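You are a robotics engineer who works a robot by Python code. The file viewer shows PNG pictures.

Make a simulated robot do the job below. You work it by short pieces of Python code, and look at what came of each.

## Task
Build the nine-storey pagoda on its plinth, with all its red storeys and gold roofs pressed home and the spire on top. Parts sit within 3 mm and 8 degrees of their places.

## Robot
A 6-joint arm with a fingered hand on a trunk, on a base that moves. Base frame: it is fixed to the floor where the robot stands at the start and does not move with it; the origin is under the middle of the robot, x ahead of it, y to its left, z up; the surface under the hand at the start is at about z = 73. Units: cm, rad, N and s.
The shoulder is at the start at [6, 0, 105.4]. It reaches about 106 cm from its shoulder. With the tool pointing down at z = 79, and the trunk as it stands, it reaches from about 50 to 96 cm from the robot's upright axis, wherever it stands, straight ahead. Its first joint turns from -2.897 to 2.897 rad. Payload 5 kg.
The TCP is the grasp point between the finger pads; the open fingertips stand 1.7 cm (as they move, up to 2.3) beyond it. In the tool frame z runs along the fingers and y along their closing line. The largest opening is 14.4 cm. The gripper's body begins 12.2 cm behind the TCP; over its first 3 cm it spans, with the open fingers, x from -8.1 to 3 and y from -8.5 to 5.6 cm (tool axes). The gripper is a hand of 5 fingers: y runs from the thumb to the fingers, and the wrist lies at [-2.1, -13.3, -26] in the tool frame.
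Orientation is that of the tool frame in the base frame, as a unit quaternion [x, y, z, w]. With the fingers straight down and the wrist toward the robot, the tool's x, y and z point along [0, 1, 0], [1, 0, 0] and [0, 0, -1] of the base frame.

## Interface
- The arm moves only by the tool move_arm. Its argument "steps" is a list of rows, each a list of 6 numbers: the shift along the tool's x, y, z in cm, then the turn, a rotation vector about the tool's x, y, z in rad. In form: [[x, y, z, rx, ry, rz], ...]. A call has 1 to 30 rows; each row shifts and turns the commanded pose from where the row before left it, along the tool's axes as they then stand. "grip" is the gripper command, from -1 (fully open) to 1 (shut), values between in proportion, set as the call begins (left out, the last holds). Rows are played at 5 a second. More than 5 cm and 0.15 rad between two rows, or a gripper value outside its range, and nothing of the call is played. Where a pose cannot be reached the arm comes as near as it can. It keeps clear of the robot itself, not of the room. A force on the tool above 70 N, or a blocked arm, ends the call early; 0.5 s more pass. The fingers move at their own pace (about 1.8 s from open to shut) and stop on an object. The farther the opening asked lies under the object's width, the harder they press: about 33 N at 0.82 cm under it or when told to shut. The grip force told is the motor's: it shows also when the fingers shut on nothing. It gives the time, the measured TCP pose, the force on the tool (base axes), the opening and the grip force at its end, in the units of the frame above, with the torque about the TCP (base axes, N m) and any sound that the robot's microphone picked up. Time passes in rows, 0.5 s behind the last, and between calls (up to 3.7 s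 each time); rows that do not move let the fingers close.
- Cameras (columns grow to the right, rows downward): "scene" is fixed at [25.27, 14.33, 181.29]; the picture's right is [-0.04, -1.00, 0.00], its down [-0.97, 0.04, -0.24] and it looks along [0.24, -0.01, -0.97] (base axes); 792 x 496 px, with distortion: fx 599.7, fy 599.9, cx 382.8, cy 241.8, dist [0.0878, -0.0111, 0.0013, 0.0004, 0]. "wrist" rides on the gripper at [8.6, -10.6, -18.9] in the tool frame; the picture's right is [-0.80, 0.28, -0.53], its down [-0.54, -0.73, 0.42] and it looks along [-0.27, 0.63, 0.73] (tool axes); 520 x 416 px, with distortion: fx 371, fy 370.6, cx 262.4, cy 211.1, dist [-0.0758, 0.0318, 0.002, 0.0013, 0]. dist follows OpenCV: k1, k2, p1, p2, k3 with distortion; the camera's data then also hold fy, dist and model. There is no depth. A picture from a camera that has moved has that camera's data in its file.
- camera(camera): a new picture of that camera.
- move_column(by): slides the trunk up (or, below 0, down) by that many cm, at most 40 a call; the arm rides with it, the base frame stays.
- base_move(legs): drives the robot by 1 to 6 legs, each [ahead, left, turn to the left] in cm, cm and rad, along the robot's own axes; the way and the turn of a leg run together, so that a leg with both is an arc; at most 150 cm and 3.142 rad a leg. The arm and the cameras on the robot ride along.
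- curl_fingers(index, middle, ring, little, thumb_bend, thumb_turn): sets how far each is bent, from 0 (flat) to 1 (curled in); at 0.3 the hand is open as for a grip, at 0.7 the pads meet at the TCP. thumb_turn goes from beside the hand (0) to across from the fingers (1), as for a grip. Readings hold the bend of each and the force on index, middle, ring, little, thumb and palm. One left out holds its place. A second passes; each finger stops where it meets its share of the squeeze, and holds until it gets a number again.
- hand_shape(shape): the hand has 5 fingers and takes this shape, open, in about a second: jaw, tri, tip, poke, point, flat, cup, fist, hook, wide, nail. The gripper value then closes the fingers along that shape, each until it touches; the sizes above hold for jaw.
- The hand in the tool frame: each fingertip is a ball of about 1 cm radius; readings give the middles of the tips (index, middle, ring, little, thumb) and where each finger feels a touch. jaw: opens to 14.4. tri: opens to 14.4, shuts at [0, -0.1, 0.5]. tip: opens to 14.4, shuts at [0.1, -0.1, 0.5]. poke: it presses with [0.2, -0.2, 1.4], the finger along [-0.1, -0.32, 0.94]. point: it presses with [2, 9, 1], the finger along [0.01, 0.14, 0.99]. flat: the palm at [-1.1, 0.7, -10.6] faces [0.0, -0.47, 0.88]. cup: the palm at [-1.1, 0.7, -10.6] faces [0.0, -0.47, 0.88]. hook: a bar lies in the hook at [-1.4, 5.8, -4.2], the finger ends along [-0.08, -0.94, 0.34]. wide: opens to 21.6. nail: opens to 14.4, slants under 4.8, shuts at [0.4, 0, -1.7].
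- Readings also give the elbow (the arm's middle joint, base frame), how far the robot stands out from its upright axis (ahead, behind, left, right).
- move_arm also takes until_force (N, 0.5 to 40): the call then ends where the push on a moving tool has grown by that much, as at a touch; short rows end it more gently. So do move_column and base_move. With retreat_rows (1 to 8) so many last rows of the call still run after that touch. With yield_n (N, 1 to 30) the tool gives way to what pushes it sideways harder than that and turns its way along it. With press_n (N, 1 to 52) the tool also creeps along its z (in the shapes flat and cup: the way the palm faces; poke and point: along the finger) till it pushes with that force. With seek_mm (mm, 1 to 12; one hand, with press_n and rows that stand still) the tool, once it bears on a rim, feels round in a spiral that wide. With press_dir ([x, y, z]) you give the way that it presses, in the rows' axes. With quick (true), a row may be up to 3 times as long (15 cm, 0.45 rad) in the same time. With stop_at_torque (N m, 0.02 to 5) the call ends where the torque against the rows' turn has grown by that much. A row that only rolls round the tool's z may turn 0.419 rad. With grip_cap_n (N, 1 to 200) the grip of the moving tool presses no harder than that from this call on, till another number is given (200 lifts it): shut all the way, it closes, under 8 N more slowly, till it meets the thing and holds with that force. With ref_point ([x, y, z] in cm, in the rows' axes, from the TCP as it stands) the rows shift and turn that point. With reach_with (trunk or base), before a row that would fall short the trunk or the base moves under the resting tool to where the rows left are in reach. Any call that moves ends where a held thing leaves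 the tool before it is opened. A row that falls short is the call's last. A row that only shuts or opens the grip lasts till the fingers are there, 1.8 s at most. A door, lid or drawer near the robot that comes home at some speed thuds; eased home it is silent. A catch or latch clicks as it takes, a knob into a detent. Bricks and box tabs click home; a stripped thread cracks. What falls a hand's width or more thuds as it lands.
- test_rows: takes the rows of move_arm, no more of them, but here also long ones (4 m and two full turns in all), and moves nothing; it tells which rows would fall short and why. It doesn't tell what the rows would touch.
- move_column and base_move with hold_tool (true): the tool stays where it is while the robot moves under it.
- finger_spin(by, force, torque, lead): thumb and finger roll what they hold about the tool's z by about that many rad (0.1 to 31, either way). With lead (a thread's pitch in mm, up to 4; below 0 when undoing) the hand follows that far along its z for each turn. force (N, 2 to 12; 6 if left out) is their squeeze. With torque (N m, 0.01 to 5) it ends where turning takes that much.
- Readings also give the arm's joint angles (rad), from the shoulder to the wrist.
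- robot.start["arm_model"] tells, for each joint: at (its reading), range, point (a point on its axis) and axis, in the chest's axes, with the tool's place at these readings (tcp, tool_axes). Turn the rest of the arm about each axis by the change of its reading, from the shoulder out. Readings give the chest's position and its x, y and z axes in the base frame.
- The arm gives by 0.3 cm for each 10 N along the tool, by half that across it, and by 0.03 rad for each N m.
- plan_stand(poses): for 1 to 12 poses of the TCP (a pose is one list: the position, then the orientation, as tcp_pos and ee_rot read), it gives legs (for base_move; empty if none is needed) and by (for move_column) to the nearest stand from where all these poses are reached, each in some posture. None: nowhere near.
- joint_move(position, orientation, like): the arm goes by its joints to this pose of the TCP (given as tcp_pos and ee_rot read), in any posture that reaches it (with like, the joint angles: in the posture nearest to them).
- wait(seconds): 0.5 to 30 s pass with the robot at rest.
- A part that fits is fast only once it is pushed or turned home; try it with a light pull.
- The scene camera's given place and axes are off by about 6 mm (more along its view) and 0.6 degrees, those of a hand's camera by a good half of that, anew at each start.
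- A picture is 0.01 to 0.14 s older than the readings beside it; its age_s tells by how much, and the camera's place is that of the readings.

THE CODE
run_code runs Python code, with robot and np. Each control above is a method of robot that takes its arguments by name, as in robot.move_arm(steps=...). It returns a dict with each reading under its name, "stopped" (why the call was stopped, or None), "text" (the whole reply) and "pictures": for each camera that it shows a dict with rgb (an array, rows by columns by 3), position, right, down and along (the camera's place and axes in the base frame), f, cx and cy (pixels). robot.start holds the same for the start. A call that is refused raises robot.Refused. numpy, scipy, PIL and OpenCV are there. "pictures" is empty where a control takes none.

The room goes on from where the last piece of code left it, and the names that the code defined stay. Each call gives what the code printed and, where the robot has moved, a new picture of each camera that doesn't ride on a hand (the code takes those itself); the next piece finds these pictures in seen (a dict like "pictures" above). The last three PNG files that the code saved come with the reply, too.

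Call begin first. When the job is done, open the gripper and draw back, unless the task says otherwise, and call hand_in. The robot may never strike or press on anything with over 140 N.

Request:
begin()

```text
The code runs in /workdir/runs/start0.
clock: 0.0
tcp_pos: [49.13, -17.29, 105.24]
ee_rot: [0.707, 0.707, 0.0, 0.0]
force: [-0.4, 0.3, -0.1]
torque: [-0.02, 0.02, 0.01]
width: 14.37
finger_force: 0.1
shape: jaw
bend: [0.3, 0.3, 0.3, 0.3, 0.3, 0.97]
finger forces: [0.0, 0.0, 0.0, 0.0, 0.0, 0.0]
fingertips: [[0.89, 8.06, 0.43], [-1.61, 8.18, 0.56], [-3.96, 8.33, -0.01], [-6.13, 7.96, -2.59], [-0.07, -8.28, 0.32]]
joint angles: [0.576, -0.237, 0.0, 2.131, 0.272, 0.873, -1.089]
elbow: [2.01, 2.8, 140.68]
trunk travel left (down, up): [-46.3, 12.7]
robot x, y, heading: [0.16, -0.03, -0.001]
stands out: [60.0, 31.9, 31.9, 31.9]
chest position: [0.0, 0.01, 105.39]
chest axes: [[1.0, 0.0, -0.0003], [0.0, 1.0, 0.0], [0.0003, 0.0, 1.0]]
at 0 s; pictures: scene
```

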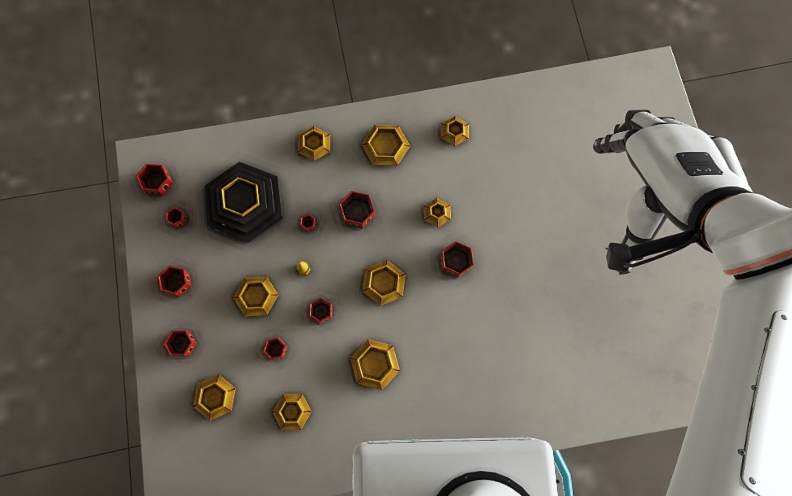

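```python
import numpy as np, cv2
from PIL import Image
s=robot.start
for k,v in s.items():
    if k not in('pictures','text'): print(k,v)
p=s['pictures']['scene']
print({k:v for k,v in p.items() if k!='rgb'})
im=p['rgb']
c=im[100:450,110:500]
Image.fromarray(c).resize((1560,1400),Image.BICUBIC).save('a.png')
w=robot.camera(camera='wrist')
pw=w['pictures']['wrist']
print({k:v for k,v in pw.items() if k!='rgb'})
Image.fromarray(pw['rgb']).resize((1040,832),Image.BICUBIC).save('b.png')
```

```text
stopped None
clock 0.0
tcp_pos [49.13, -17.29, 105.24]
ee_rot [0.707, 0.707, 0.0, 0.0]
force [-0.4, 0.3, -0.1]
torque [-0.02, 0.02, 0.01]
width 14.37
finger_force 0.1
shape jaw
bend [0.3, 0.3, 0.3, 0.3, 0.3, 0.97]
finger forces [0.0, 0.0, 0.0, 0.0, 0.0, 0.0]
fingertips [[0.89, 8.06, 0.43], [-1.61, 8.18, 0.56], [-3.96, 8.33, -0.01], [-6.13, 7.96, -2.59], [-0.07, -8.28, 0.32]]
joint angles [0.576, -0.237, 0.0, 2.131, 0.272, 0.873, -1.089]
elbow [2.01, 2.8, 140.68]
trunk travel left (down, up) [-46.3, 12.7]
robot x, y, heading [0.16, -0.03, -0.001]
stands out [60.0, 31.9, 31.9, 31.9]
chest position [0.0, 0.01, 105.39]
chest axes [[1.0, 0.0, -0.0003], [0.0, 1.0, 0.0], [0.0003, 0.0, 1.0]]
arm_model {'at': [0.57648, -0.23702, 0.0, 2.13105, 0.27245, 0.87249, -1.08961], 'range': [[-2.86234, 2.86234], [-1.46608, 2.05949], [0.0, 0.0], [0.03491, 2.56563], [-2.86234, 2.86234], [-2.86234, 2.86234], [-3.00197, 3.00197]], 'point': [[5.97, 0.0, -17.14], [5.96, 0.0, 0.03], [3.87, 1.35, 10.34], [2.18, 2.45, 35.33], [13.66, -5.01, 34.87], [35.84, -19.43, 26.02], [40.05, -19.44, 20.43]], 'axis': [[0.0003, 0.0, -1.0], [0.5451, 0.8384, 0.0002], [0.0, 0.0, 0.0], [0.5451, 0.8384, 0.0002], [0.7951, -0.5169, -0.3174], [0.9142, 0.4003, 0.0625], [0.6019, -0.0005, -0.7986]], 'slides': [False, False, False,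 False, False, False, False], 'tcp': [49.17, -17.32, 0.0], 'tool_axes': [[0.0005, 1.0, -0.0002], [1.0, -0.0005, 0.0001], [0.0001, -0.0002, -1.0]]}
{'position': array([ 25.27,  14.33, 181.29]), 'right': array([-0.0392, -0.9992,  0.    ]), 'down': array([-0.9696,  0.0381, -0.2418]), 'along': array([ 0.2416, -0.0095, -0.9703]), 'f': 599.7, 'cx': 382.8, 'cy': 241.8, 'fy': 599.9, 'dist': array([ 0.0878, -0.0111,  0.0013,  0.0004,  0.    ]), 'model': 'radial', 'age_s': 0.063}
{'position': array([ 38.47,  -8.61, 124.09]), 'right': array([ 0.283 , -0.7957,  0.5356]), 'down': array([-0.7262, -0.5425, -0.4222]), 'along': array([ 0.6265, -0.2695, -0.7313]), 'f': 371.0, 'cx': 262.4, 'cy': 211.1, 'fy': 370.6, 'dist': array([-0.0758,  0.0318,  0.002 ,  0.0013,  0.    ]), 'model': 'radial', 'age_s': 0.045}
at 0 s; pictures: a.png, b.png
```

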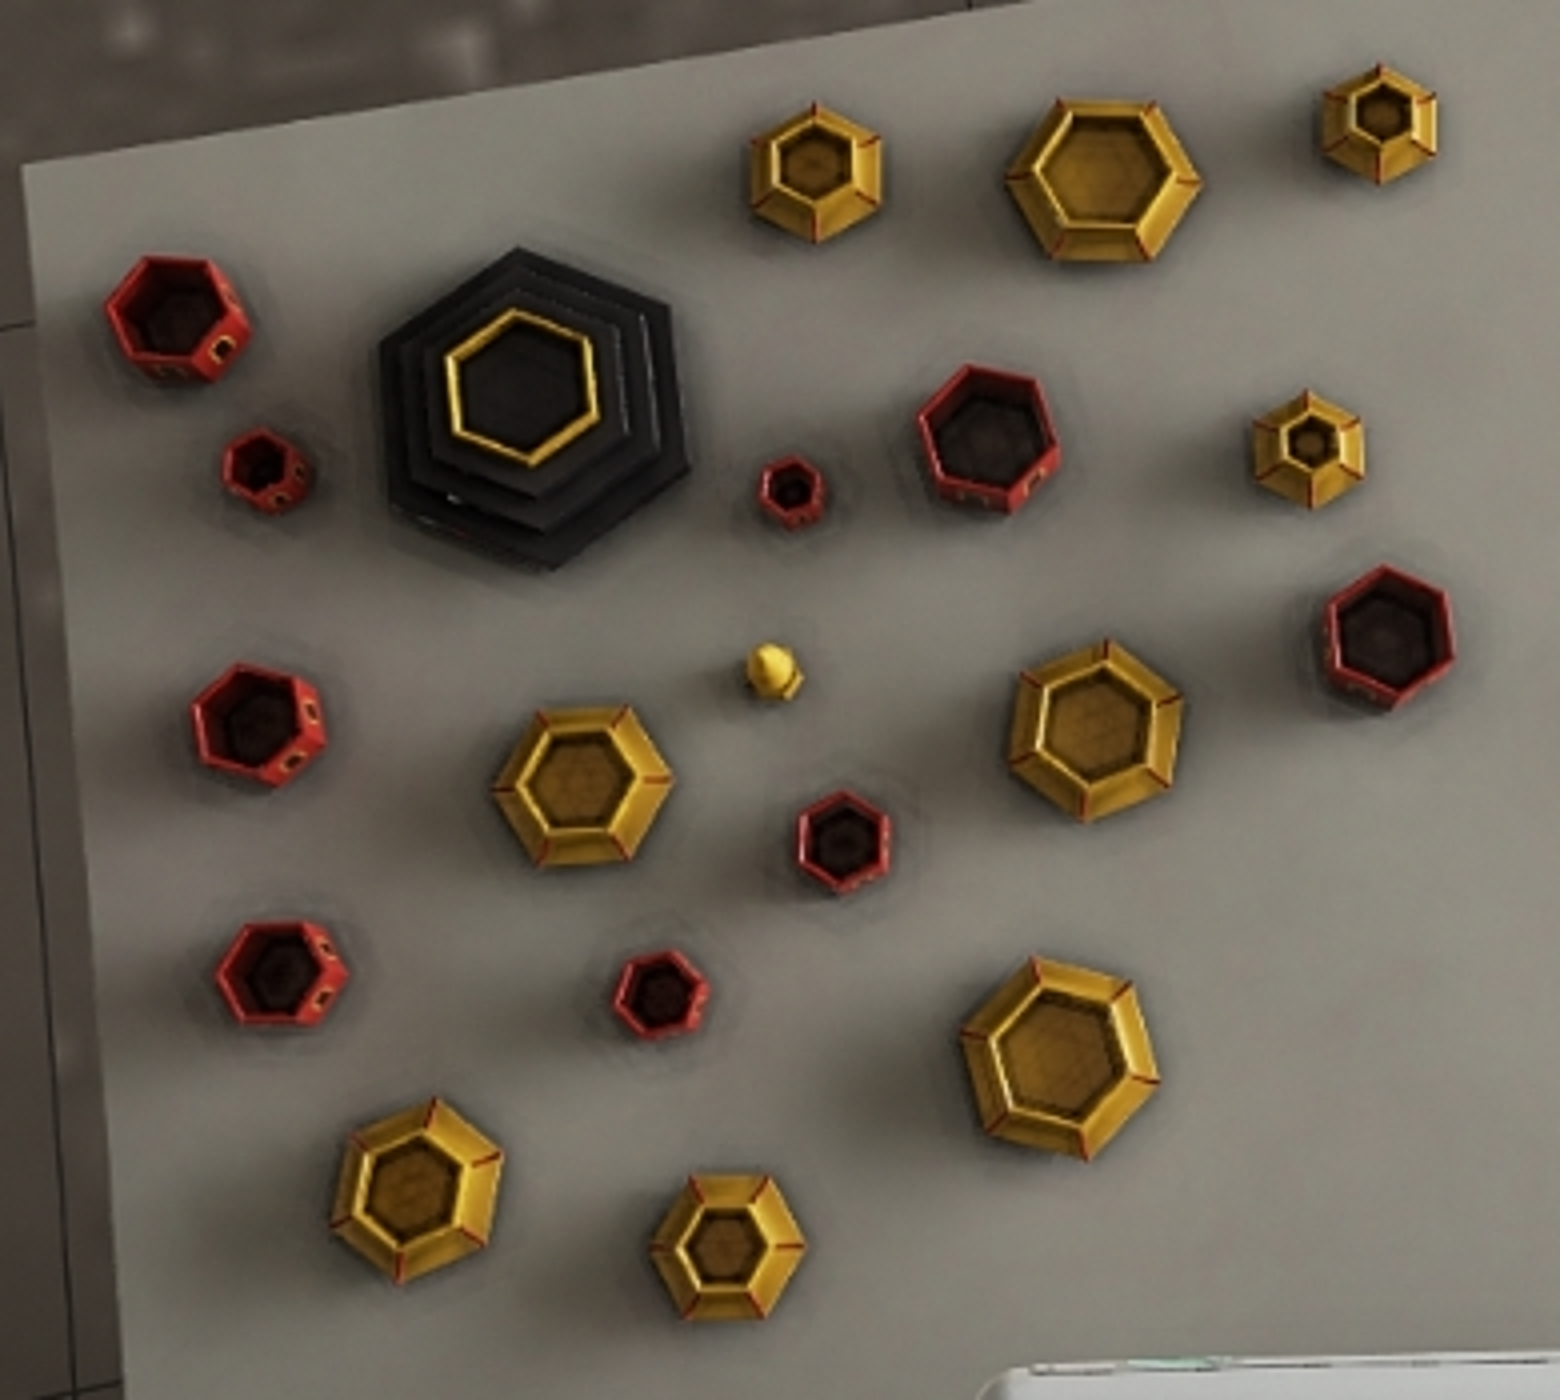

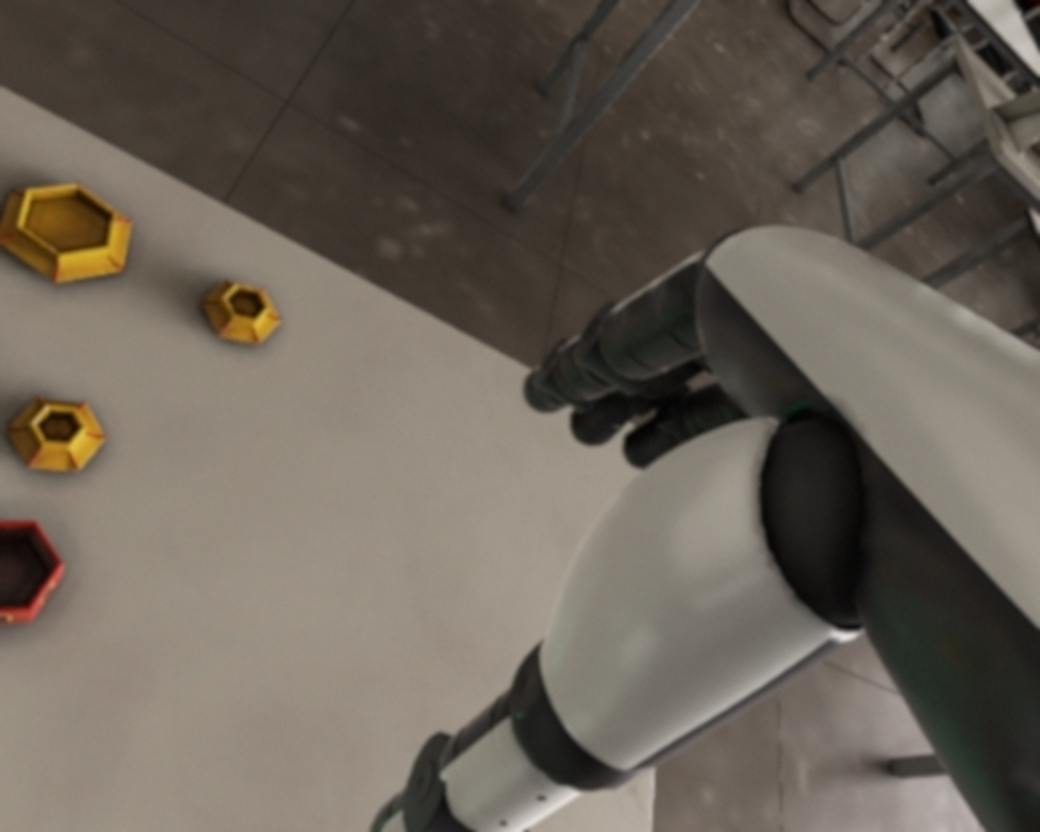

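```python
from scipy.spatial.transform import Rotation as Rot
import pickle, time
def camK(p): return np.array([[p['f'],0,p['cx']],[0,p['fy'],p['cy']],[0,0,1.]])
def camR(p):
    M=np.array([p['right'],p['down'],p['along']],float)
    u,_,vt=np.linalg.svd(M); return u@vt
def proj(p,X):
    X=np.atleast_2d(np.array(X,float)); c=(X-p['position'])@camR(p).T
    x=c[:,0]/c[:,2];y=c[:,1]/c[:,2]; k1,k2,p1,p2,k3=p['dist']; r2=x*x+y*y
    rad=1+k1*r2+k2*r2**2+k3*r2**3
    xd=x*rad+2*p1*x*y+p2*(r2+2*x*x); yd=y*rad+p1*(r2+2*y*y)+2*p2*x*y
    return np.stack([p['f']*xd+p['cx'],p['fy']*yd+p['cy']],1)
def rays(p,uv):
    uv=np.atleast_2d(np.array(uv,float))
    n=cv2.undistortPointsIter(uv.reshape(-1,1,2),camK(p),np.array(p['dist'],float),None,None,(3,50,1e-9)).reshape(-1,2)
    d=np.c_[n,np.ones(len(n))]@camR(p); return d/np.linalg.norm(d,axis=1,keepdims=True)
def onz(p,uv,z):
    d=rays(p,uv); t=(z-p['position'][2])/d[:,2]; return p['position']+d*t[:,None]
S0=s['pictures']['scene']
pts={'plinth':(522,388),'rA':(815,165),'rB':(1103,175),'rC':(1381,115),'rD':(1310,442),'rE':(1096,727),'rF':(581,780),'rG':(1060,1055),'rH':(412,1187),'rI':(725,1245),
'sA':(168,308),'sB':(257,465),'sC':(790,487),'sD':(985,428),'sE':(1390,630),'sF':(248,718),'sG':(840,840),'sH':(272,970),'sI':(657,992),'spire':(772,668)}
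for k,(u,v) in pts.items():
    print(k,onz(S0,[(u+.5)/4-.5+110,(v+.5)/4-.5+100],76)[0].round(1))
print('table',onz(S0,[(116,141),(670,46),(143,495),(686,428)],73).round(1))
print('robot',onz(S0,[(355,443),(550,440)],120).round(1))
import os; print(os.getcwd(), os.listdir('.'))
```

```text
plinth [61.1 39.1 76. ]
rA [71.6 25.6 76. ]
rB [70.5 12.1 76. ]
rC [73.  -1.2 76. ]
rD [57.1  3.1 76. ]
rE [44.2 13.4 76. ]
rF [42.8 36.2 76. ]
rG [30.1 15.5 76. ]
rH [25.9 42.9 76. ]
rI [22.9 29.8 76. ]
sA [65.5 55.2 76. ]
sB [57.8 50.9 76. ]
sC [55.9 26.9 76. ]
sD [58.3 18.  76. ]
sE [48.1  0.1 76. ]
sF [46.2 50.8 76. ]
sG [39.7 24.9 76. ]
sH [35.2 49.2 76. ]
sI [33.5 32.8 76. ]
spire [47.5 27.8 76. ]
table [[ 74.1  63.3  73. ]
 [ 89.8 -44.8  73. ]
 [ 11.   54.3  73. ]
 [ 18.  -36.4  73. ]]
robot [[ 20.7  17.2 120. ]
 [ 20.4  -1.5 120. ]]
/workdir/runs/start0 ['now.json', '.link', '.new', 'a.png', '.mark', '.shown', 'printed.txt', 'pics', 'b.png']
at 0 s; pictures: none, as the robot has not moved
```

```python
ST={'r':w}
LOG=[]
def upd(r):
    if 'tcp_pos' in r: ST['r']=r
    return r
def pose():
    r=ST['r']; return np.array(r['tcp_pos'],float), Rot.from_quat(r['ee_rot'])
R0=Rot.from_matrix(np.array([[0,1,0],[1,0,0],[0,0,-1.]]).T)
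def Rdown(yaw_deg):  # yaw = heading of tool y (thumb->fingers) in base
    return Rot.from_euler('z',yaw_deg,degrees=True)*R0
def mkrows(p0,r0,p1,r1,dl=4.0,da=0.12,nmin=1):
    dp=np.array(p1,float)-p0; rv=(r0.inv()*r1).as_rotvec()
    n=int(max(nmin,np.ceil(np.linalg.norm(dp)/dl),np.ceil(np.linalg.norm(rv)/da)))
    rows=[];rc=r0
    for i in range(n):
        rows.append([float(x) for x in np.r_[rc.inv().apply(dp/n),rv/n]])
        rc=rc*Rot.from_rotvec(rv/n)
    return rows
def brief(r):
    print('tcp',r['tcp_pos'],'q',r['ee_rot'],'F',r['force'],'T',r['torque'],'w',r['width'],'ff',r['finger forces'],'stop',r['stopped'])
def test(p1,r1):
    p0,r0=pose(); return robot.test_rows(steps=mkrows(p0,r0,p1,r1,dl=10,da=0.3))['text']
def goto(p1,r1=None,dl=4.0,da=0.12,verbose=False,**kw):
    p0,r0=pose()
    if r1 is None: r1=r0
    rows=mkrows(p0,r0,p1,r1,dl,da)
    for i in range(0,len(rows),30):
        r=upd(robot.move_arm(steps=rows[i:i+30],**kw))
        if r['stopped']: print('STOPPED',r['text']); break
    if verbose: brief(r)
    return r
PICS=[]
def snap(cam='wrist',tag=''):
    r=robot.camera(camera=cam); upd(r); p=dict(r['pictures'][cam]); p['cam']=cam; p['tag']=tag
    p['r']={k:v for k,v in ST['r'].items() if k not in('pictures',)}
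    PICS.append(p); return p
def save(p,name,sc=2,box=None):
    im=p['rgb'] if isinstance(p,dict) else p
    if box is not None: im=im[box[1]:box[3],box[0]:box[2]]
    Image.fromarray(im).resize((int(im.shape[1]*sc),int(im.shape[0]*sc)),Image.BICUBIC).save(name)
print(w['text']); print(w.keys())
ST['r']=s
print(test([62,10,90],Rdown(0)))
```

```text
taken
dict_keys(['stopped', 'text', 'taken', 'pictures'])
every row is in reach
fingertips at the last pose, as now bent (base frame): [[70.2, 10.9, 89.6], [70.3, 8.4, 89.5], [70.4, 6.1, 90.1], [70.1, 3.9, 92.7], [53.8, 10.0, 89.8]]
at 0 s; pictures: scene
```

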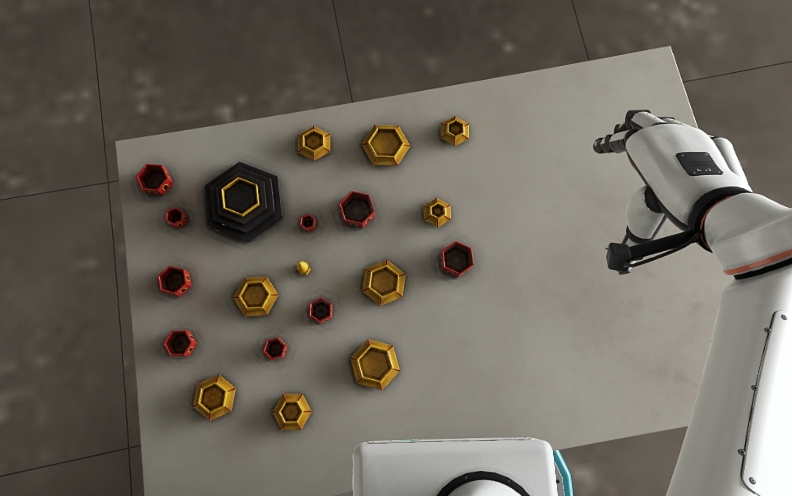

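```python
acc=[snap('scene')['rgb'].astype(float) for i in range(6)]
print(np.std(acc,0).mean())
SC0=dict(PICS[-1]); SC0['rgb']=np.mean(acc,0).round().astype(np.uint8); PICS.clear()
goto([62,10,90],Rdown(0),verbose=True)
p=snap(); save(p,'a.png'); print(ST['r']['text']); print({k:v for k,v in p.items() if k not in('rgb','r')})
```

```text
0.6607763769213354
tcp [62.14, 10.16, 90.12] q [0.707, 0.707, -0.001, 0.0] F [0.1, -0.7, 0.5] T [0.0, 0.01, 0.02] w 14.37 ff [0.1, 0.0, 0.1, 0.0, 0.0, 0.0] stop None
clock: 2.9
tcp_pos: [62.14, 10.16, 90.12]
ee_rot: [0.707, 0.707, -0.001, 0.0]
force: [0.1, -0.7, 0.5]
torque: [0.0, 0.01, 0.02]
width: 14.37
finger_force: 0.0
shape: jaw
bend: [0.3, 0.3, 0.3, 0.3, 0.3, 0.97]
finger forces: [0.1, 0.0, 0.1, 0.0, 0.0, 0.0]
fingertips: [[0.89, 8.06, 0.43], [-1.61, 8.18, 0.56], [-3.96, 8.33, -0.01], [-6.13, 7.96, -2.59], [-0.07, -8.28, 0.32]]
joint angles: [-0.183, 0.161, 0.0, 2.108, -0.52, 0.298, 0.504]
elbow: [15.25, 1.58, 139.82]
joints allow a turn about the tool's z of: [0.0, 0.0]
trunk travel left (down, up): [-46.3, 12.7]
robot x, y, heading: [0.16, -0.03, -0.001]
stands out: [72.9, 31.9, 31.9, 31.9]
chest position: [0.08, 0.11, 105.32]
chest axes: [[1.0, 0.0001, -0.0009], [-0.0001, 1.0, -0.0006], [0.0009, 0.0006, 1.0]]
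{'position': array([ 51.46,  18.77, 108.97]), 'right': array([ 0.2818, -0.7973,  0.5338]), 'down': array([-0.7269, -0.5404, -0.4236]), 'along': array([ 0.6263, -0.2686, -0.7319]), 'f': 371.0, 'cx': 262.4, 'cy': 211.1, 'fy': 370.6, 'dist': array([-0.0758,  0.0318,  0.002 ,  0.0013,  0.    ]), 'model': 'radial', 'age_s': 0.025, 'cam': 'wrist', 'tag': ''}
at 3 s; pictures: scene, a.png
```

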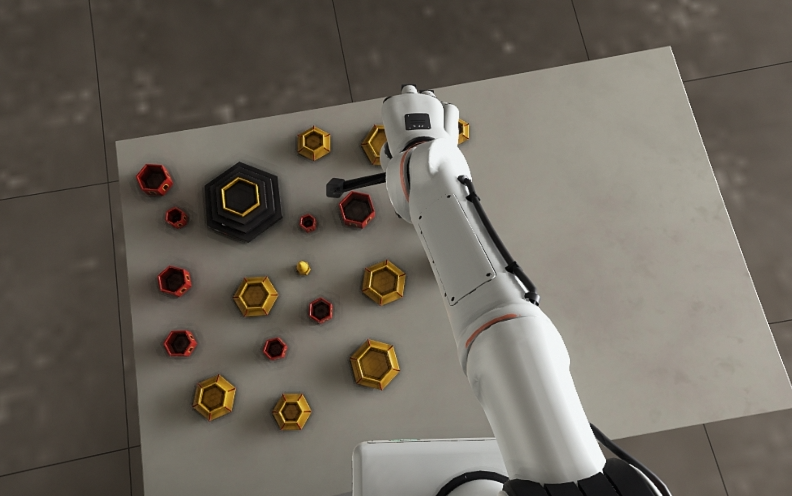

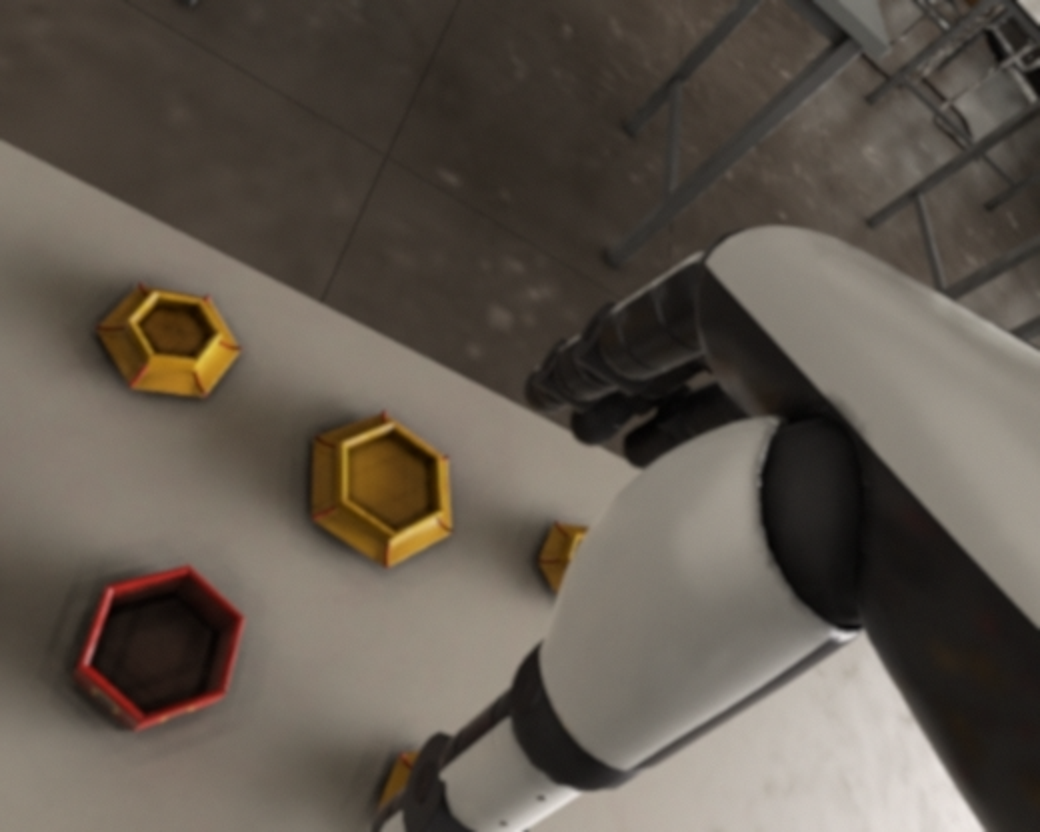

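```python
AM=s['arm_model']
at=np.array(AM['at']);AP=np.array(AM['point']);AX=np.array(AM['axis']);RNG=np.array(AM['range'])
JI=[0,1,3,4,5,6]
def fk(q,full=False):
    R=np.eye(3);t=np.zeros(3);ax=[];pt=[]
    for i in JI:
        a=AX[i]/np.linalg.norm(AX[i])
        ax.append(R@a);pt.append(R@AP[i]+t)
        Ri=Rot.from_rotvec(a*(q[i]-at[i])).as_matrix()
        t=t+R@(AP[i]-Ri@AP[i]);R=R@Ri
    P=R@np.array(AM['tcp'])+t; M=R@np.array(AM['tool_axes']).T
    if full: return P,M,np.array(ax),np.array(pt)
    return P,M
r=ST['r']
P,M=fk(r['joint angles']); C=np.array(r['chest axes']).T
print(C@P+r['chest position'],r['tcp_pos']); print(M.round(3))
def jac(q):
    P,M,ax,pt=fk(q,True)
    return np.r_[np.cross(ax,P-pt).T/30,ax.T]
def ik(p,R,q0,chest=(0,0,105.39),head=0.0,it=60):
    H=Rot.from_euler('z',head)
    p=H.inv().apply(np.array(p)-chest); Rm=(H.inv()*R).as_matrix()
    q=np.array(q0,float)
    for k in range(it):
        P,M=fk(q); e=np.r_[(p-P)/30,Rot.from_matrix(Rm@M.T).as_rotvec()]
        if np.linalg.norm(e)<1e-4: break
        J=jac(q); dq=J.T@np.linalg.solve(J@J.T+1e-4*np.eye(6),e)
        m=np.abs(dq).max()
        if m>0.3: dq*=0.3/m
        q[JI]+=dq; q=np.clip(q,RNG[:,0],RNG[:,1])
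    return q,np.linalg.norm(e),np.linalg.svd(jac(q))[1][-1]
for z in(76,90,110,125):
  for rad in (40,50,60,70,80,90):
    out=[]
    for yaw in(-90,-60,-30,0,30,60,90):
        best=None
        for q0 in([0,0.2,0,2.0,0.3,0.9,-1],[0,0.2,0,2.0,-1.5,0.9,1],[0,0.2,0,2.0,1.5,0.9,-2]):
            q,e,sv=ik([rad,0,z],Rdown(yaw),q0)
            if e<1e-3 and q[5]>0 and (best is None or sv>best[1]): best=(q,sv)
        out.append('   ----------   ' if best is None else '%5.2f %4.2f %5.2f'%(best[0][4],best[0][5],best[0][6]))
    print(z,rad,' | '.join(out))
```

```text
[62.15026605 10.14963504 90.21519993] [62.14, 10.16, 90.12]
[[ 0.     1.     0.002]
 [ 1.    -0.     0.   ]
 [ 0.     0.002 -1.   ]]
76 40 -1.08 1.03  2.36 |    ----------    |    ----------    |    ----------    |    ----------    |  0.99 0.81 -2.74 |  0.52 1.06 -2.86
76 50 -1.09 1.10  2.19 | -1.42 0.78  2.20 | -2.04 0.48  2.40 |    ----------    |  1.61 0.51 -2.55 |  0.92 0.82 -2.54 |  0.47 1.14 -2.73
76 60 -1.08 1.20  2.01 | -1.32 0.81  1.98 | -1.77 0.43  2.10 |    ----------    |  1.38 0.47 -2.22 |  0.80 0.87 -2.35 |  0.38 1.26 -2.62
76 70 -1.08 1.35  1.80 | -1.20 0.89  1.74 | -1.40 0.43  1.68 |  1.69 0.03 -1.74 |  1.06 0.49 -1.84 |  0.65 0.95 -2.15 |  0.27 1.43 -2.51
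76 80 -1.13 1.60  1.50 | -1.10 1.02  1.46 | -1.05 0.51  1.24 |  0.07 0.20 -0.20 |  0.70 0.59 -1.49 |  0.46 1.12 -1.96 |    ----------   
76 90    ----------    | -1.04 1.35  1.03 | -0.80 0.72  0.83 | -0.08 0.48 -0.19 |  0.35 0.84 -1.20 |    ----------    |    ----------   
90 40 -1.04 1.41  1.92 |    ----------    |    ----------    |    ----------    |    ----------    |  0.54 1.10 -2.30 |  0.26 1.40 -2.69
90 50 -1.07 1.40  1.84 | -1.14 1.02  1.65 | -1.09 0.56  1.32 |  0.17 0.21 -0.33 |  0.80 0.62 -1.71 |  0.57 1.05 -2.21 |  0.26 1.42 -2.60
90 60 -1.09 1.46  1.72 | -1.12 1.02  1.56 | -1.04 0.55  1.24 |  0.09 0.24 -0.25 |  0.73 0.62 -1.58 |  0.53 1.07 -2.10 |  0.22 1.50 -2.53
90 70 -1.12 1.58  1.55 | -1.08 1.09  1.41 | -0.93 0.60  1.07 |  0.01 0.33 -0.20 |  0.59 0.67 -1.42 |  0.44 1.15 -1.98 |  0.14 1.66 -2.45
90 80 -1.21 1.83  1.26 | -1.05 1.22  1.21 | -0.81 0.72  0.85 | -0.07 0.48 -0.20 |  0.41 0.79 -1.27 |  0.31 1.33 -1.86 |    ----------   
90 90    ----------    |    ----------    | -0.73 0.94  0.59 | -0.16 0.74 -0.24 |  0.18 1.07 -1.12 |    ----------    |    ----------   
110 40 -1.26 2.01  1.34 | -1.15 1.64  1.06 | -0.83 1.23  0.56 | -0.19 1.01 -0.40 |  0.20 1.26 -1.40 |  0.18 1.62 -2.07 | -0.04 1.96 -2.62
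110 50 -1.23 1.92  1.32 | -1.10 1.50  1.08 | -0.78 1.07  0.60 | -0.17 0.87 -0.33 |  0.24 1.11 -1.30 |  0.22 1.51 -1.97 | -0.00 1.92 -2.53
110 60 -1.25 1.94  1.24 | -1.08 1.46  1.04 | -0.76 1.02  0.59 | -0.17 0.83 -0.29 |  0.24 1.07 -1.23 |  0.22 1.50 -1.90 | -0.02 1.97 -2.48
110 70 -1.33 2.06  1.06 | -1.07 1.50  0.94 | -0.74 1.05  0.54 | -0.19 0.86 -0.29 |  0.19 1.11 -1.17 |  0.17 1.57 -1.83 | -0.13 2.19 -2.45
110 80    ----------    | -1.11 1.67  0.74 | -0.74 1.17  0.42 | -0.24 0.99 -0.31 |  0.09 1.25 -1.12 | -0.03 1.94 -1.77 |    ----------   
110 90    ----------    |    ----------    |    ----------    |    ----------    |    ----------    |    ----------    |    ----------   
125 40 -1.63 2.51  0.80 | -1.32 2.03  0.67 | -0.91 1.60  0.26 | -0.34 1.42 -0.51 | -0.00 1.64 -1.35 | -0.02 2.01 -2.04 | -0.30 2.45 -2.71
125 50 -1.56 2.40  0.81 | -1.23 1.89  0.69 | -0.83 1.47  0.28 | -0.32 1.30 -0.44 |  0.02 1.51 -1.24 |  0.02 1.90 -1.92 | -0.26 2.40 -2.60
125 60 -1.61 2.45  0.69 | -1.20 1.85  0.65 | -0.80 1.43  0.27 | -0.32 1.27 -0.41 |  0.00 1.47 -1.18 |  0.00 1.91 -1.85 | -0.34 2.55 -2.59
125 70    ----------    | -1.24 1.95  0.50 | -0.80 1.48  0.21 | -0.34 1.32 -0.42 | -0.05 1.55 -1.14 | -0.11 2.12 -1.81 |    ----------   
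125 80    ----------    |    ----------    | -0.92 1.82 -0.05 | -0.45 1.59 -0.51 |    ----------    |    ----------    |    ----------   
125 90    ----------    |    ----------    |    ----------    |    ----------    |    ----------    |    ----------    |    ----------
at 3 s; pictures: none, as the robot has not moved
```

```python
CMD={'p':np.array([62.14,10.16,90.12]),'r':Rdown(0)}
def goto(p1,r1=None,dl=4.0,da=0.12,verbose=False,fix=False,**kw):
    p0,r0=pose()
    if r1 is None: r1=r0
    rows=mkrows(p0,r0,p1,r1,dl,da)
    for i in range(0,len(rows),30):
        r=upd(robot.move_arm(steps=rows[i:i+30],**kw))
        if r['stopped']: print('STOPPED',r['text']); break
    if verbose:
        brief(r); p,R=pose(); print('  err',(p-p1).round(2),np.degrees((R*r1.inv()).as_rotvec()).round(2),'q',r['joint angles'])
    return r
print(test([64,18,88],Rdown(-30)))
goto([64,18,88],Rdown(-30),verbose=True)
goto([64,18,88],Rdown(-30),verbose=True)
for sh in('tri','tip'):
    r=upd(robot.hand_shape(shape=sh)); print(sh,r['fingertips'],r['width'],r['bend'])
    for g in(-0.5,-0.2,0.1,0.4,0.7):
        r=upd(robot.move_arm(steps=[[0]*6],grip=g)); print(g,r['fingertips'],r['width'],r['tcp_pos'])
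        if g==0.1: p=snap(); save(p,sh+'.png')
```

```text
every row is in reach
fingertips at the last pose, as now bent (base frame): [[71.4, 14.5, 87.5], [70.2, 12.3, 87.4], [69.2, 10.3, 88.0], [67.8, 8.5, 90.6], [56.8, 21.9, 87.7]]
tcp [63.98, 17.79, 87.9] q [0.867, 0.499, -0.002, 0.002] F [-0.6, -0.2, -0.9] T [0.03, -0.02, -0.01] w 14.37 ff [0.0, 0.1, 0.1, 0.1, 0.1, 0.1] stop None
  err [-0.02 -0.21 -0.1 ] [-0.31  0.08 -0.16] q [-0.464, 0.368, 0.0, 1.888, -1.11, 0.826, 1.426]
tcp [64.08, 17.88, 88.13] q [0.865, 0.502, 0.002, -0.003] F [-0.1, 0.8, 0.2] T [0.03, 0.01, -0.03] w 14.37 ff [0.1, 0.1, 0.1, 0.0, 0.0, 0.0] stop None
  err [ 0.08 -0.12  0.13] [ 0.41 -0.03  0.26] q [-0.461, 0.363, 0.0, 1.888, -1.093, 0.808, 1.412]
tri [[1.24, 8.12, 0.55], [-1.22, 8.16, 0.56], [-3.6, -1.11, -7.01], [-5.14, -1.38, -8.07], [-0.07, -8.28, 0.32]] 14.21 [0.31, 0.3, 0.92, 0.93, 0.31, 0.97]
-0.5 [[1.25, 6.25, 0.64], [-1.35, 6.38, 0.54], [-3.5, -0.95, -7.86], [-5.18, -1.12, -8.79], [0.04, -6.32, 0.5]] 10.78 [64.07, 17.86, 88.12]
-0.2 [[1.17, 5.27, 0.62], [-1.28, 5.38, 0.47], [-3.67, -1.01, -7.83], [-5.21, -1.24, -8.71], [-0.01, -5.37, 0.41]] 8.58 [64.07, 17.86, 88.12]
0.1 [[1.28, 4.13, 0.49], [-1.27, 4.19, 0.5], [-3.67, -1.01, -7.83], [-5.21, -1.22, -8.84], [0.02, -4.29, 0.45]] 6.38 [64.07, 17.86, 88.12]
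0.4 [[1.24, 3.07, 0.6], [-1.29, 3.05, 0.52], [-3.55, -1.0, -7.8], [-5.21, -1.22, -8.84], [0.0, -3.17, 0.38]] 4.21 [64.07, 17.86, 88.12]
0.7 [[1.2, 1.53, 0.38], [-1.31, 1.59, 0.41], [-3.44, -1.02, -8.33], [-5.2, -1.06, -9.17], [0.11, -1.31, 0.22]] 1.86 [64.07, 17.86, 88.12]
tip [[0.1, 7.79, 0.5], [-1.19, -0.56, -6.12], [-3.55, -1.02, -7.81], [-5.2, -1.26, -8.8], [-0.02, -8.21, 0.34]] 13.52 [0.31, 0.91, 0.95, 0.96, 0.32, 0.97]
-0.5 [[0.05, 6.35, 0.68], [-1.34, -0.53, -6.8], [-3.55, -1.02, -7.81], [-5.2, -1.26, -8.8], [-0.08, -6.48, 0.34]] 10.91 [64.07, 17.86, 88.12]
-0.2 [[-0.02, 5.35, 0.65], [-1.24, -0.46, -6.63], [-3.55, -1.02, -7.81], [-5.18, -1.18, -8.74], [-0.02, -5.48, 0.44]] 8.63 [64.07, 17.86, 88.12]
0.1 [[0.0, 4.03, 0.63], [-1.18, -0.53, -6.68], [-3.47, -0.99, -7.78], [-5.1, -1.2, -8.8], [0.01, -4.25, 0.43]] 6.12 [64.07, 17.86, 88.12]
0.4 [[0.05, 3.09, 0.56], [-1.18, -0.59, -6.68], [-3.47, -1.0, -7.86], [-5.1, -1.2, -8.8], [-0.01, -3.14, 0.39]] 4.16 [64.07, 17.86, 88.12]
0.7 [[0.1, 1.94, 0.51], [-1.23, -0.5, -6.74], [-3.47, -1.0, -7.86], [-5.16, -1.23, -8.8], [0.03, -2.08, 0.37]] 2.13 [64.07, 17.86, 88.12]
at 20 s; pictures: scene, tri.png, tip.png
```

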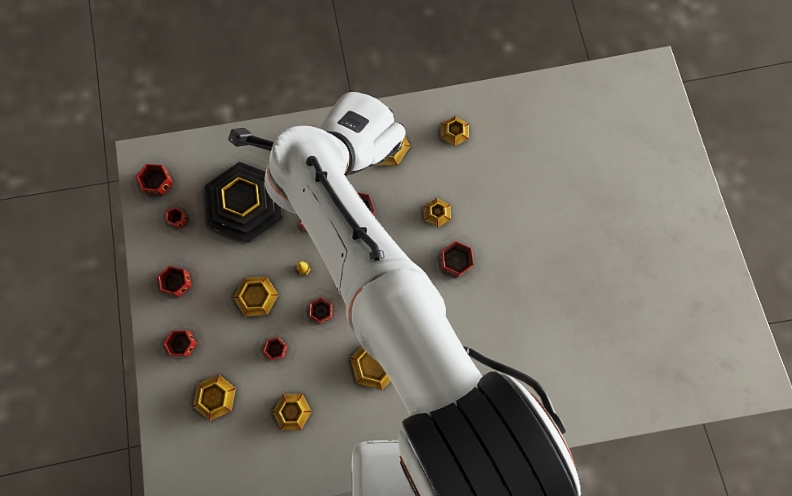

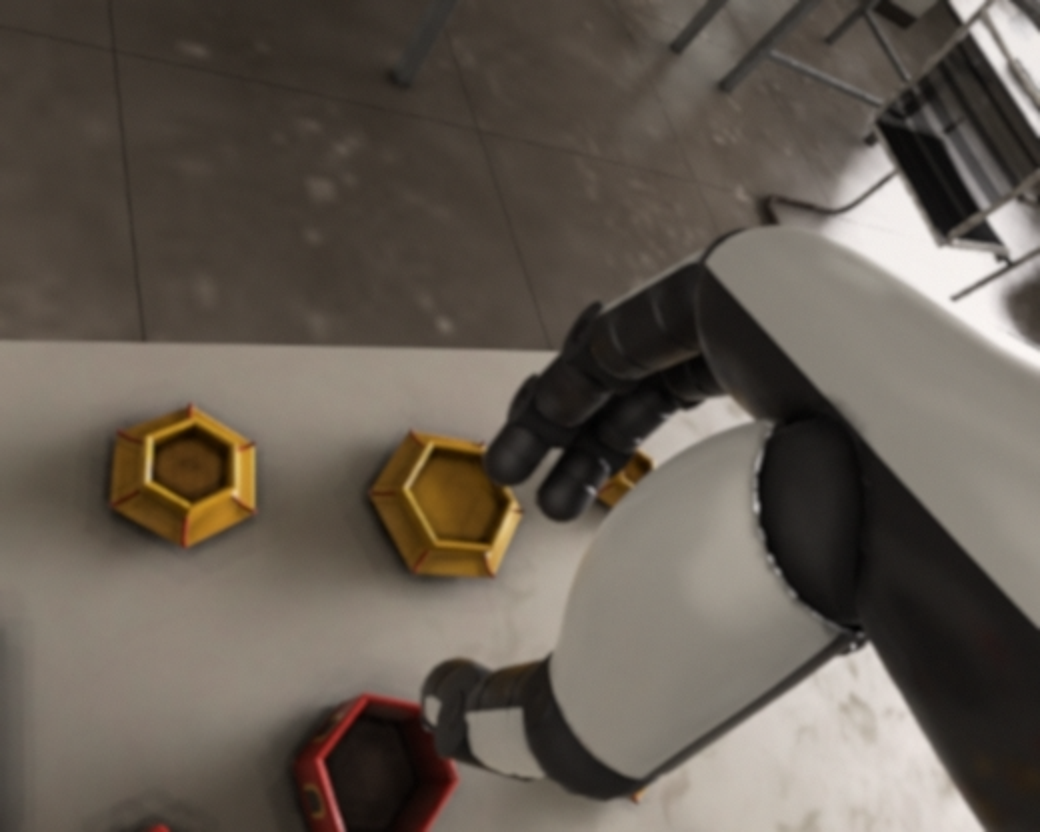

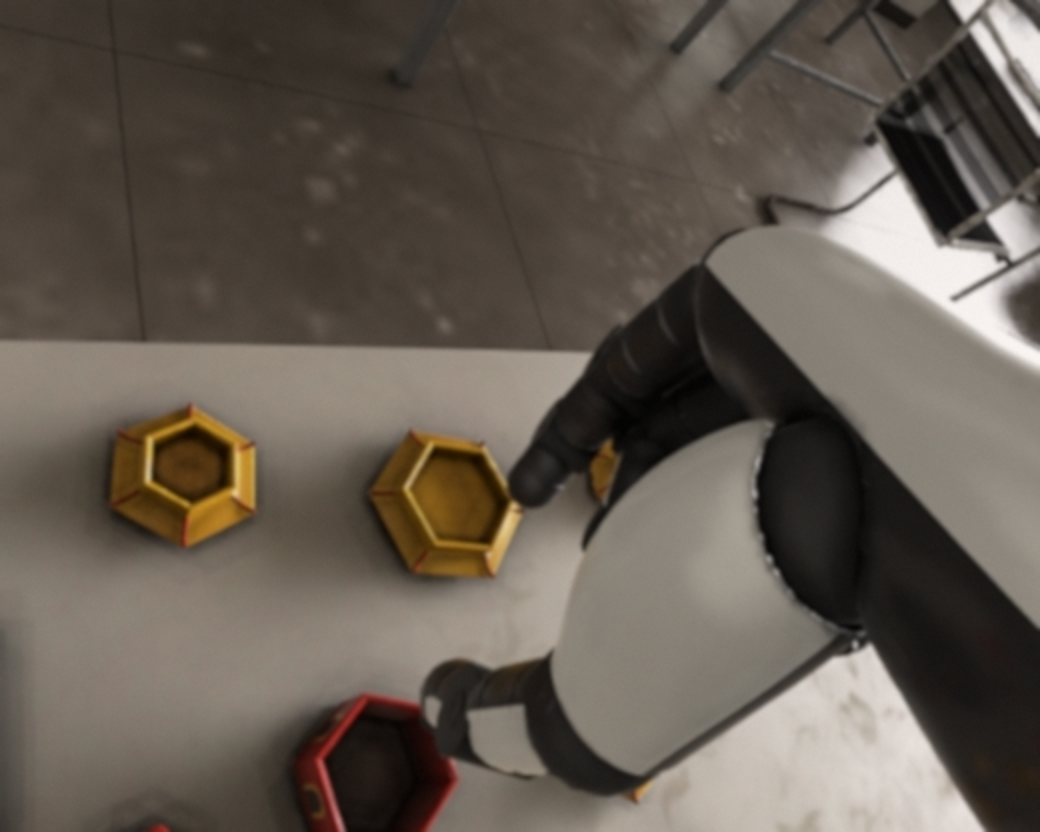

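```python
import shutil; print(shutil.which('gcc'),shutil.which('cc'),os.cpu_count())
try:
    import numba; print('numba')
except Exception as e: print(e)
PICS.clear()
def camtool(p):
    P=np.array(p['r']['tcp_pos']);R=Rot.from_quat(p['r']['ee_rot'])
    return R.inv().apply(p['position']-P), camR(p)@R.as_matrix()
CT,CR=camtool(p); print(CT,CR)
def viewpose(T,R,uv,d):
    ray=np.array([(uv[0]-262.4)/371,(uv[1]-211.1)/371,1]);ray/=np.linalg.norm(ray)
    return np.array(T)-R.apply(CT+d*(ray@CR))
def crop(p,T,half=60):
    u,v=proj(p,T)[0].round().astype(int)
    im=np.pad(p['rgb'],((200,200),(200,200),(0,0)))
    return im[v+200-half:v+200+half,u+200-half:u+200+half]
def sheet(ims,name,sc=4,cols=3):
    ims=[cv2.resize(i,None,fx=sc,fy=sc,interpolation=cv2.INTER_CUBIC) for i in ims]
    h=max(i.shape[0] for i in ims);w_=max(i.shape[1] for i in ims)
    rows=(len(ims)+cols-1)//cols; S=np.zeros((rows*h,min(cols,len(ims))*w_,3),np.uint8)
    for k,i in enumerate(ims): S[k//cols*h:k//cols*h+i.shape[0],k%cols*w_:k%cols*w_+i.shape[1]]=i
    Image.fromarray(S).save(name)
upd(robot.move_arm(steps=[[0]*6],grip=0.9))
ims=[]
for T,yaw,uv,d in [([70.5,12.1,74],-30,(150,220),28),([58.3,18,75],-30,(150,220),28),([61.1,39.1,76],-10,(150,220),30),([47.5,27.8,76],-20,(150,220),30)]:
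    P=viewpose(T,Rdown(yaw),uv,d); print(P.round(1), test(P,Rdown(yaw))[:60])
```

```text
None None 2
No module named 'numba'
[  8.71878635 -10.83434459 -18.73960624] [[-0.79533793  0.28467116 -0.53516344]
 [-0.54419331 -0.72420885  0.42352707]
 [-0.26700416  0.62807951  0.73090691]]
[63.9  7.1 79.5] every row is in reach
fingertips at the last pose, as now be
[51.7 13.  80.5] every row is in reach
fingertips at the last pose, as now be
[55.6 32.4 83.2] every row is in reach
fingertips at the last pose, as now be
[40.9 22.1 83.2] every row is in reach
fingertips at the last pose, as now be
at 21 s; pictures: scene
```

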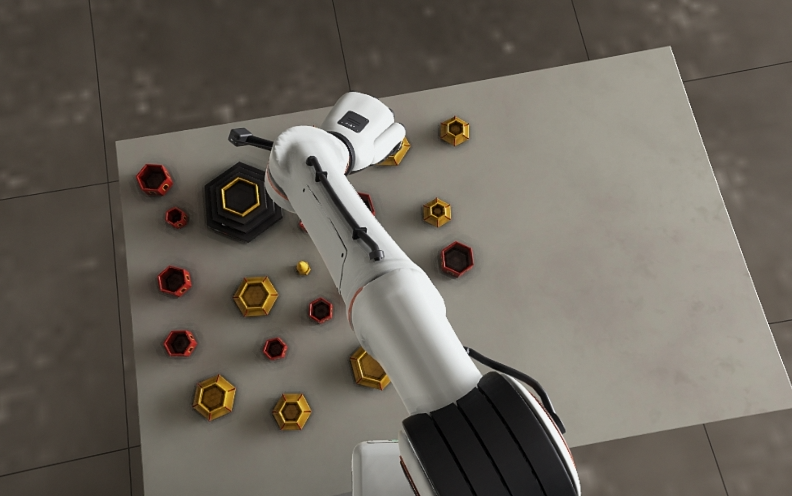

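```python
CT=np.array([8.63,-10.65,-18.86])
ims=[]
for T,yaw,uv,d in [([70.5,12.1,74],-30,(150,220),32),([58.3,18,75],-30,(150,220),32),([47.5,27.8,76],-20,(150,220),32),([61.1,39.1,76],-10,(150,220),33)]:
    P=viewpose(T,Rdown(yaw),uv,d); P[2]=max(P[2],84)
    goto(P,Rdown(yaw),verbose=True); p=snap(); ims.append(crop(p,T,90)); print('   cam',camtool(p)[0].round(2))
sheet(ims,'a.png',4,2); save(p,'b.png')
```

```text
tcp [61.94, 8.48, 83.98] q [0.866, 0.501, 0.002, -0.003] F [-0.3, -0.3, -0.2] T [-0.01, -0.02, 0.05] w 0.84 ff [0.1, 0.0, 0.1, 0.1, 0.1, 0.1] stop None
  err [-0.16  0.11 -0.02] [ 0.41 -0.03  0.1 ] q [-0.293, 0.312, 0.0, 2.091, -1.237, 0.595, 1.581]
   cam [  8.56 -10.7  -18.86]
tcp [50.12, 14.28, 83.85] q [0.866, 0.5, 0.001, 0.007] F [0.4, 0.5, -0.7] T [0.0, 0.03, 0.0] w 0.85 ff [0.1, 0.1, 0.0, 0.0, 0.0, 0.0] stop None
  err [ 0.22  0.01 -0.15] [-0.64 -0.5   0.  ] q [-0.555, 0.129, 0.0, 2.353, -1.319, 0.749, 1.813]
   cam [  8.63 -10.79 -18.85]
tcp [39.72, 22.83, 85.02] q [0.822, 0.57, -0.002, -0.003] F [0.7, -0.5, -0.2] T [0.04, -0.04, 0.01] w 0.85 ff [0.1, 0.1, 0.1, 0.1, 0.0, 0.0] stop None
  err [-0.16  0.17  0.23] [ 0.15  0.38 -0.52] q [-0.887, 0.0, 0.0, 2.466, -1.234, 0.846, 1.824]
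   cam [  8.6  -10.66 -18.84]
tcp [54.05, 32.72, 85.46] q [0.764, 0.645, -0.005, -0.001] F [1.4, -0.5, -0.3] T [-0.01, 0.04, -0.01] w 0.85 ff [0.0, 0.1, 0.0, 0.0, 0.0, 0.0] stop None
  err [ 0.05 -0.12 -0.2 ] [-0.28  0.51  0.34] q [-0.759, 0.34, 0.0, 1.995, -1.148, 0.723, 1.491]
   cam [  8.5  -10.71 -18.89]
at 26 s; pictures: scene, a.png, b.png
```

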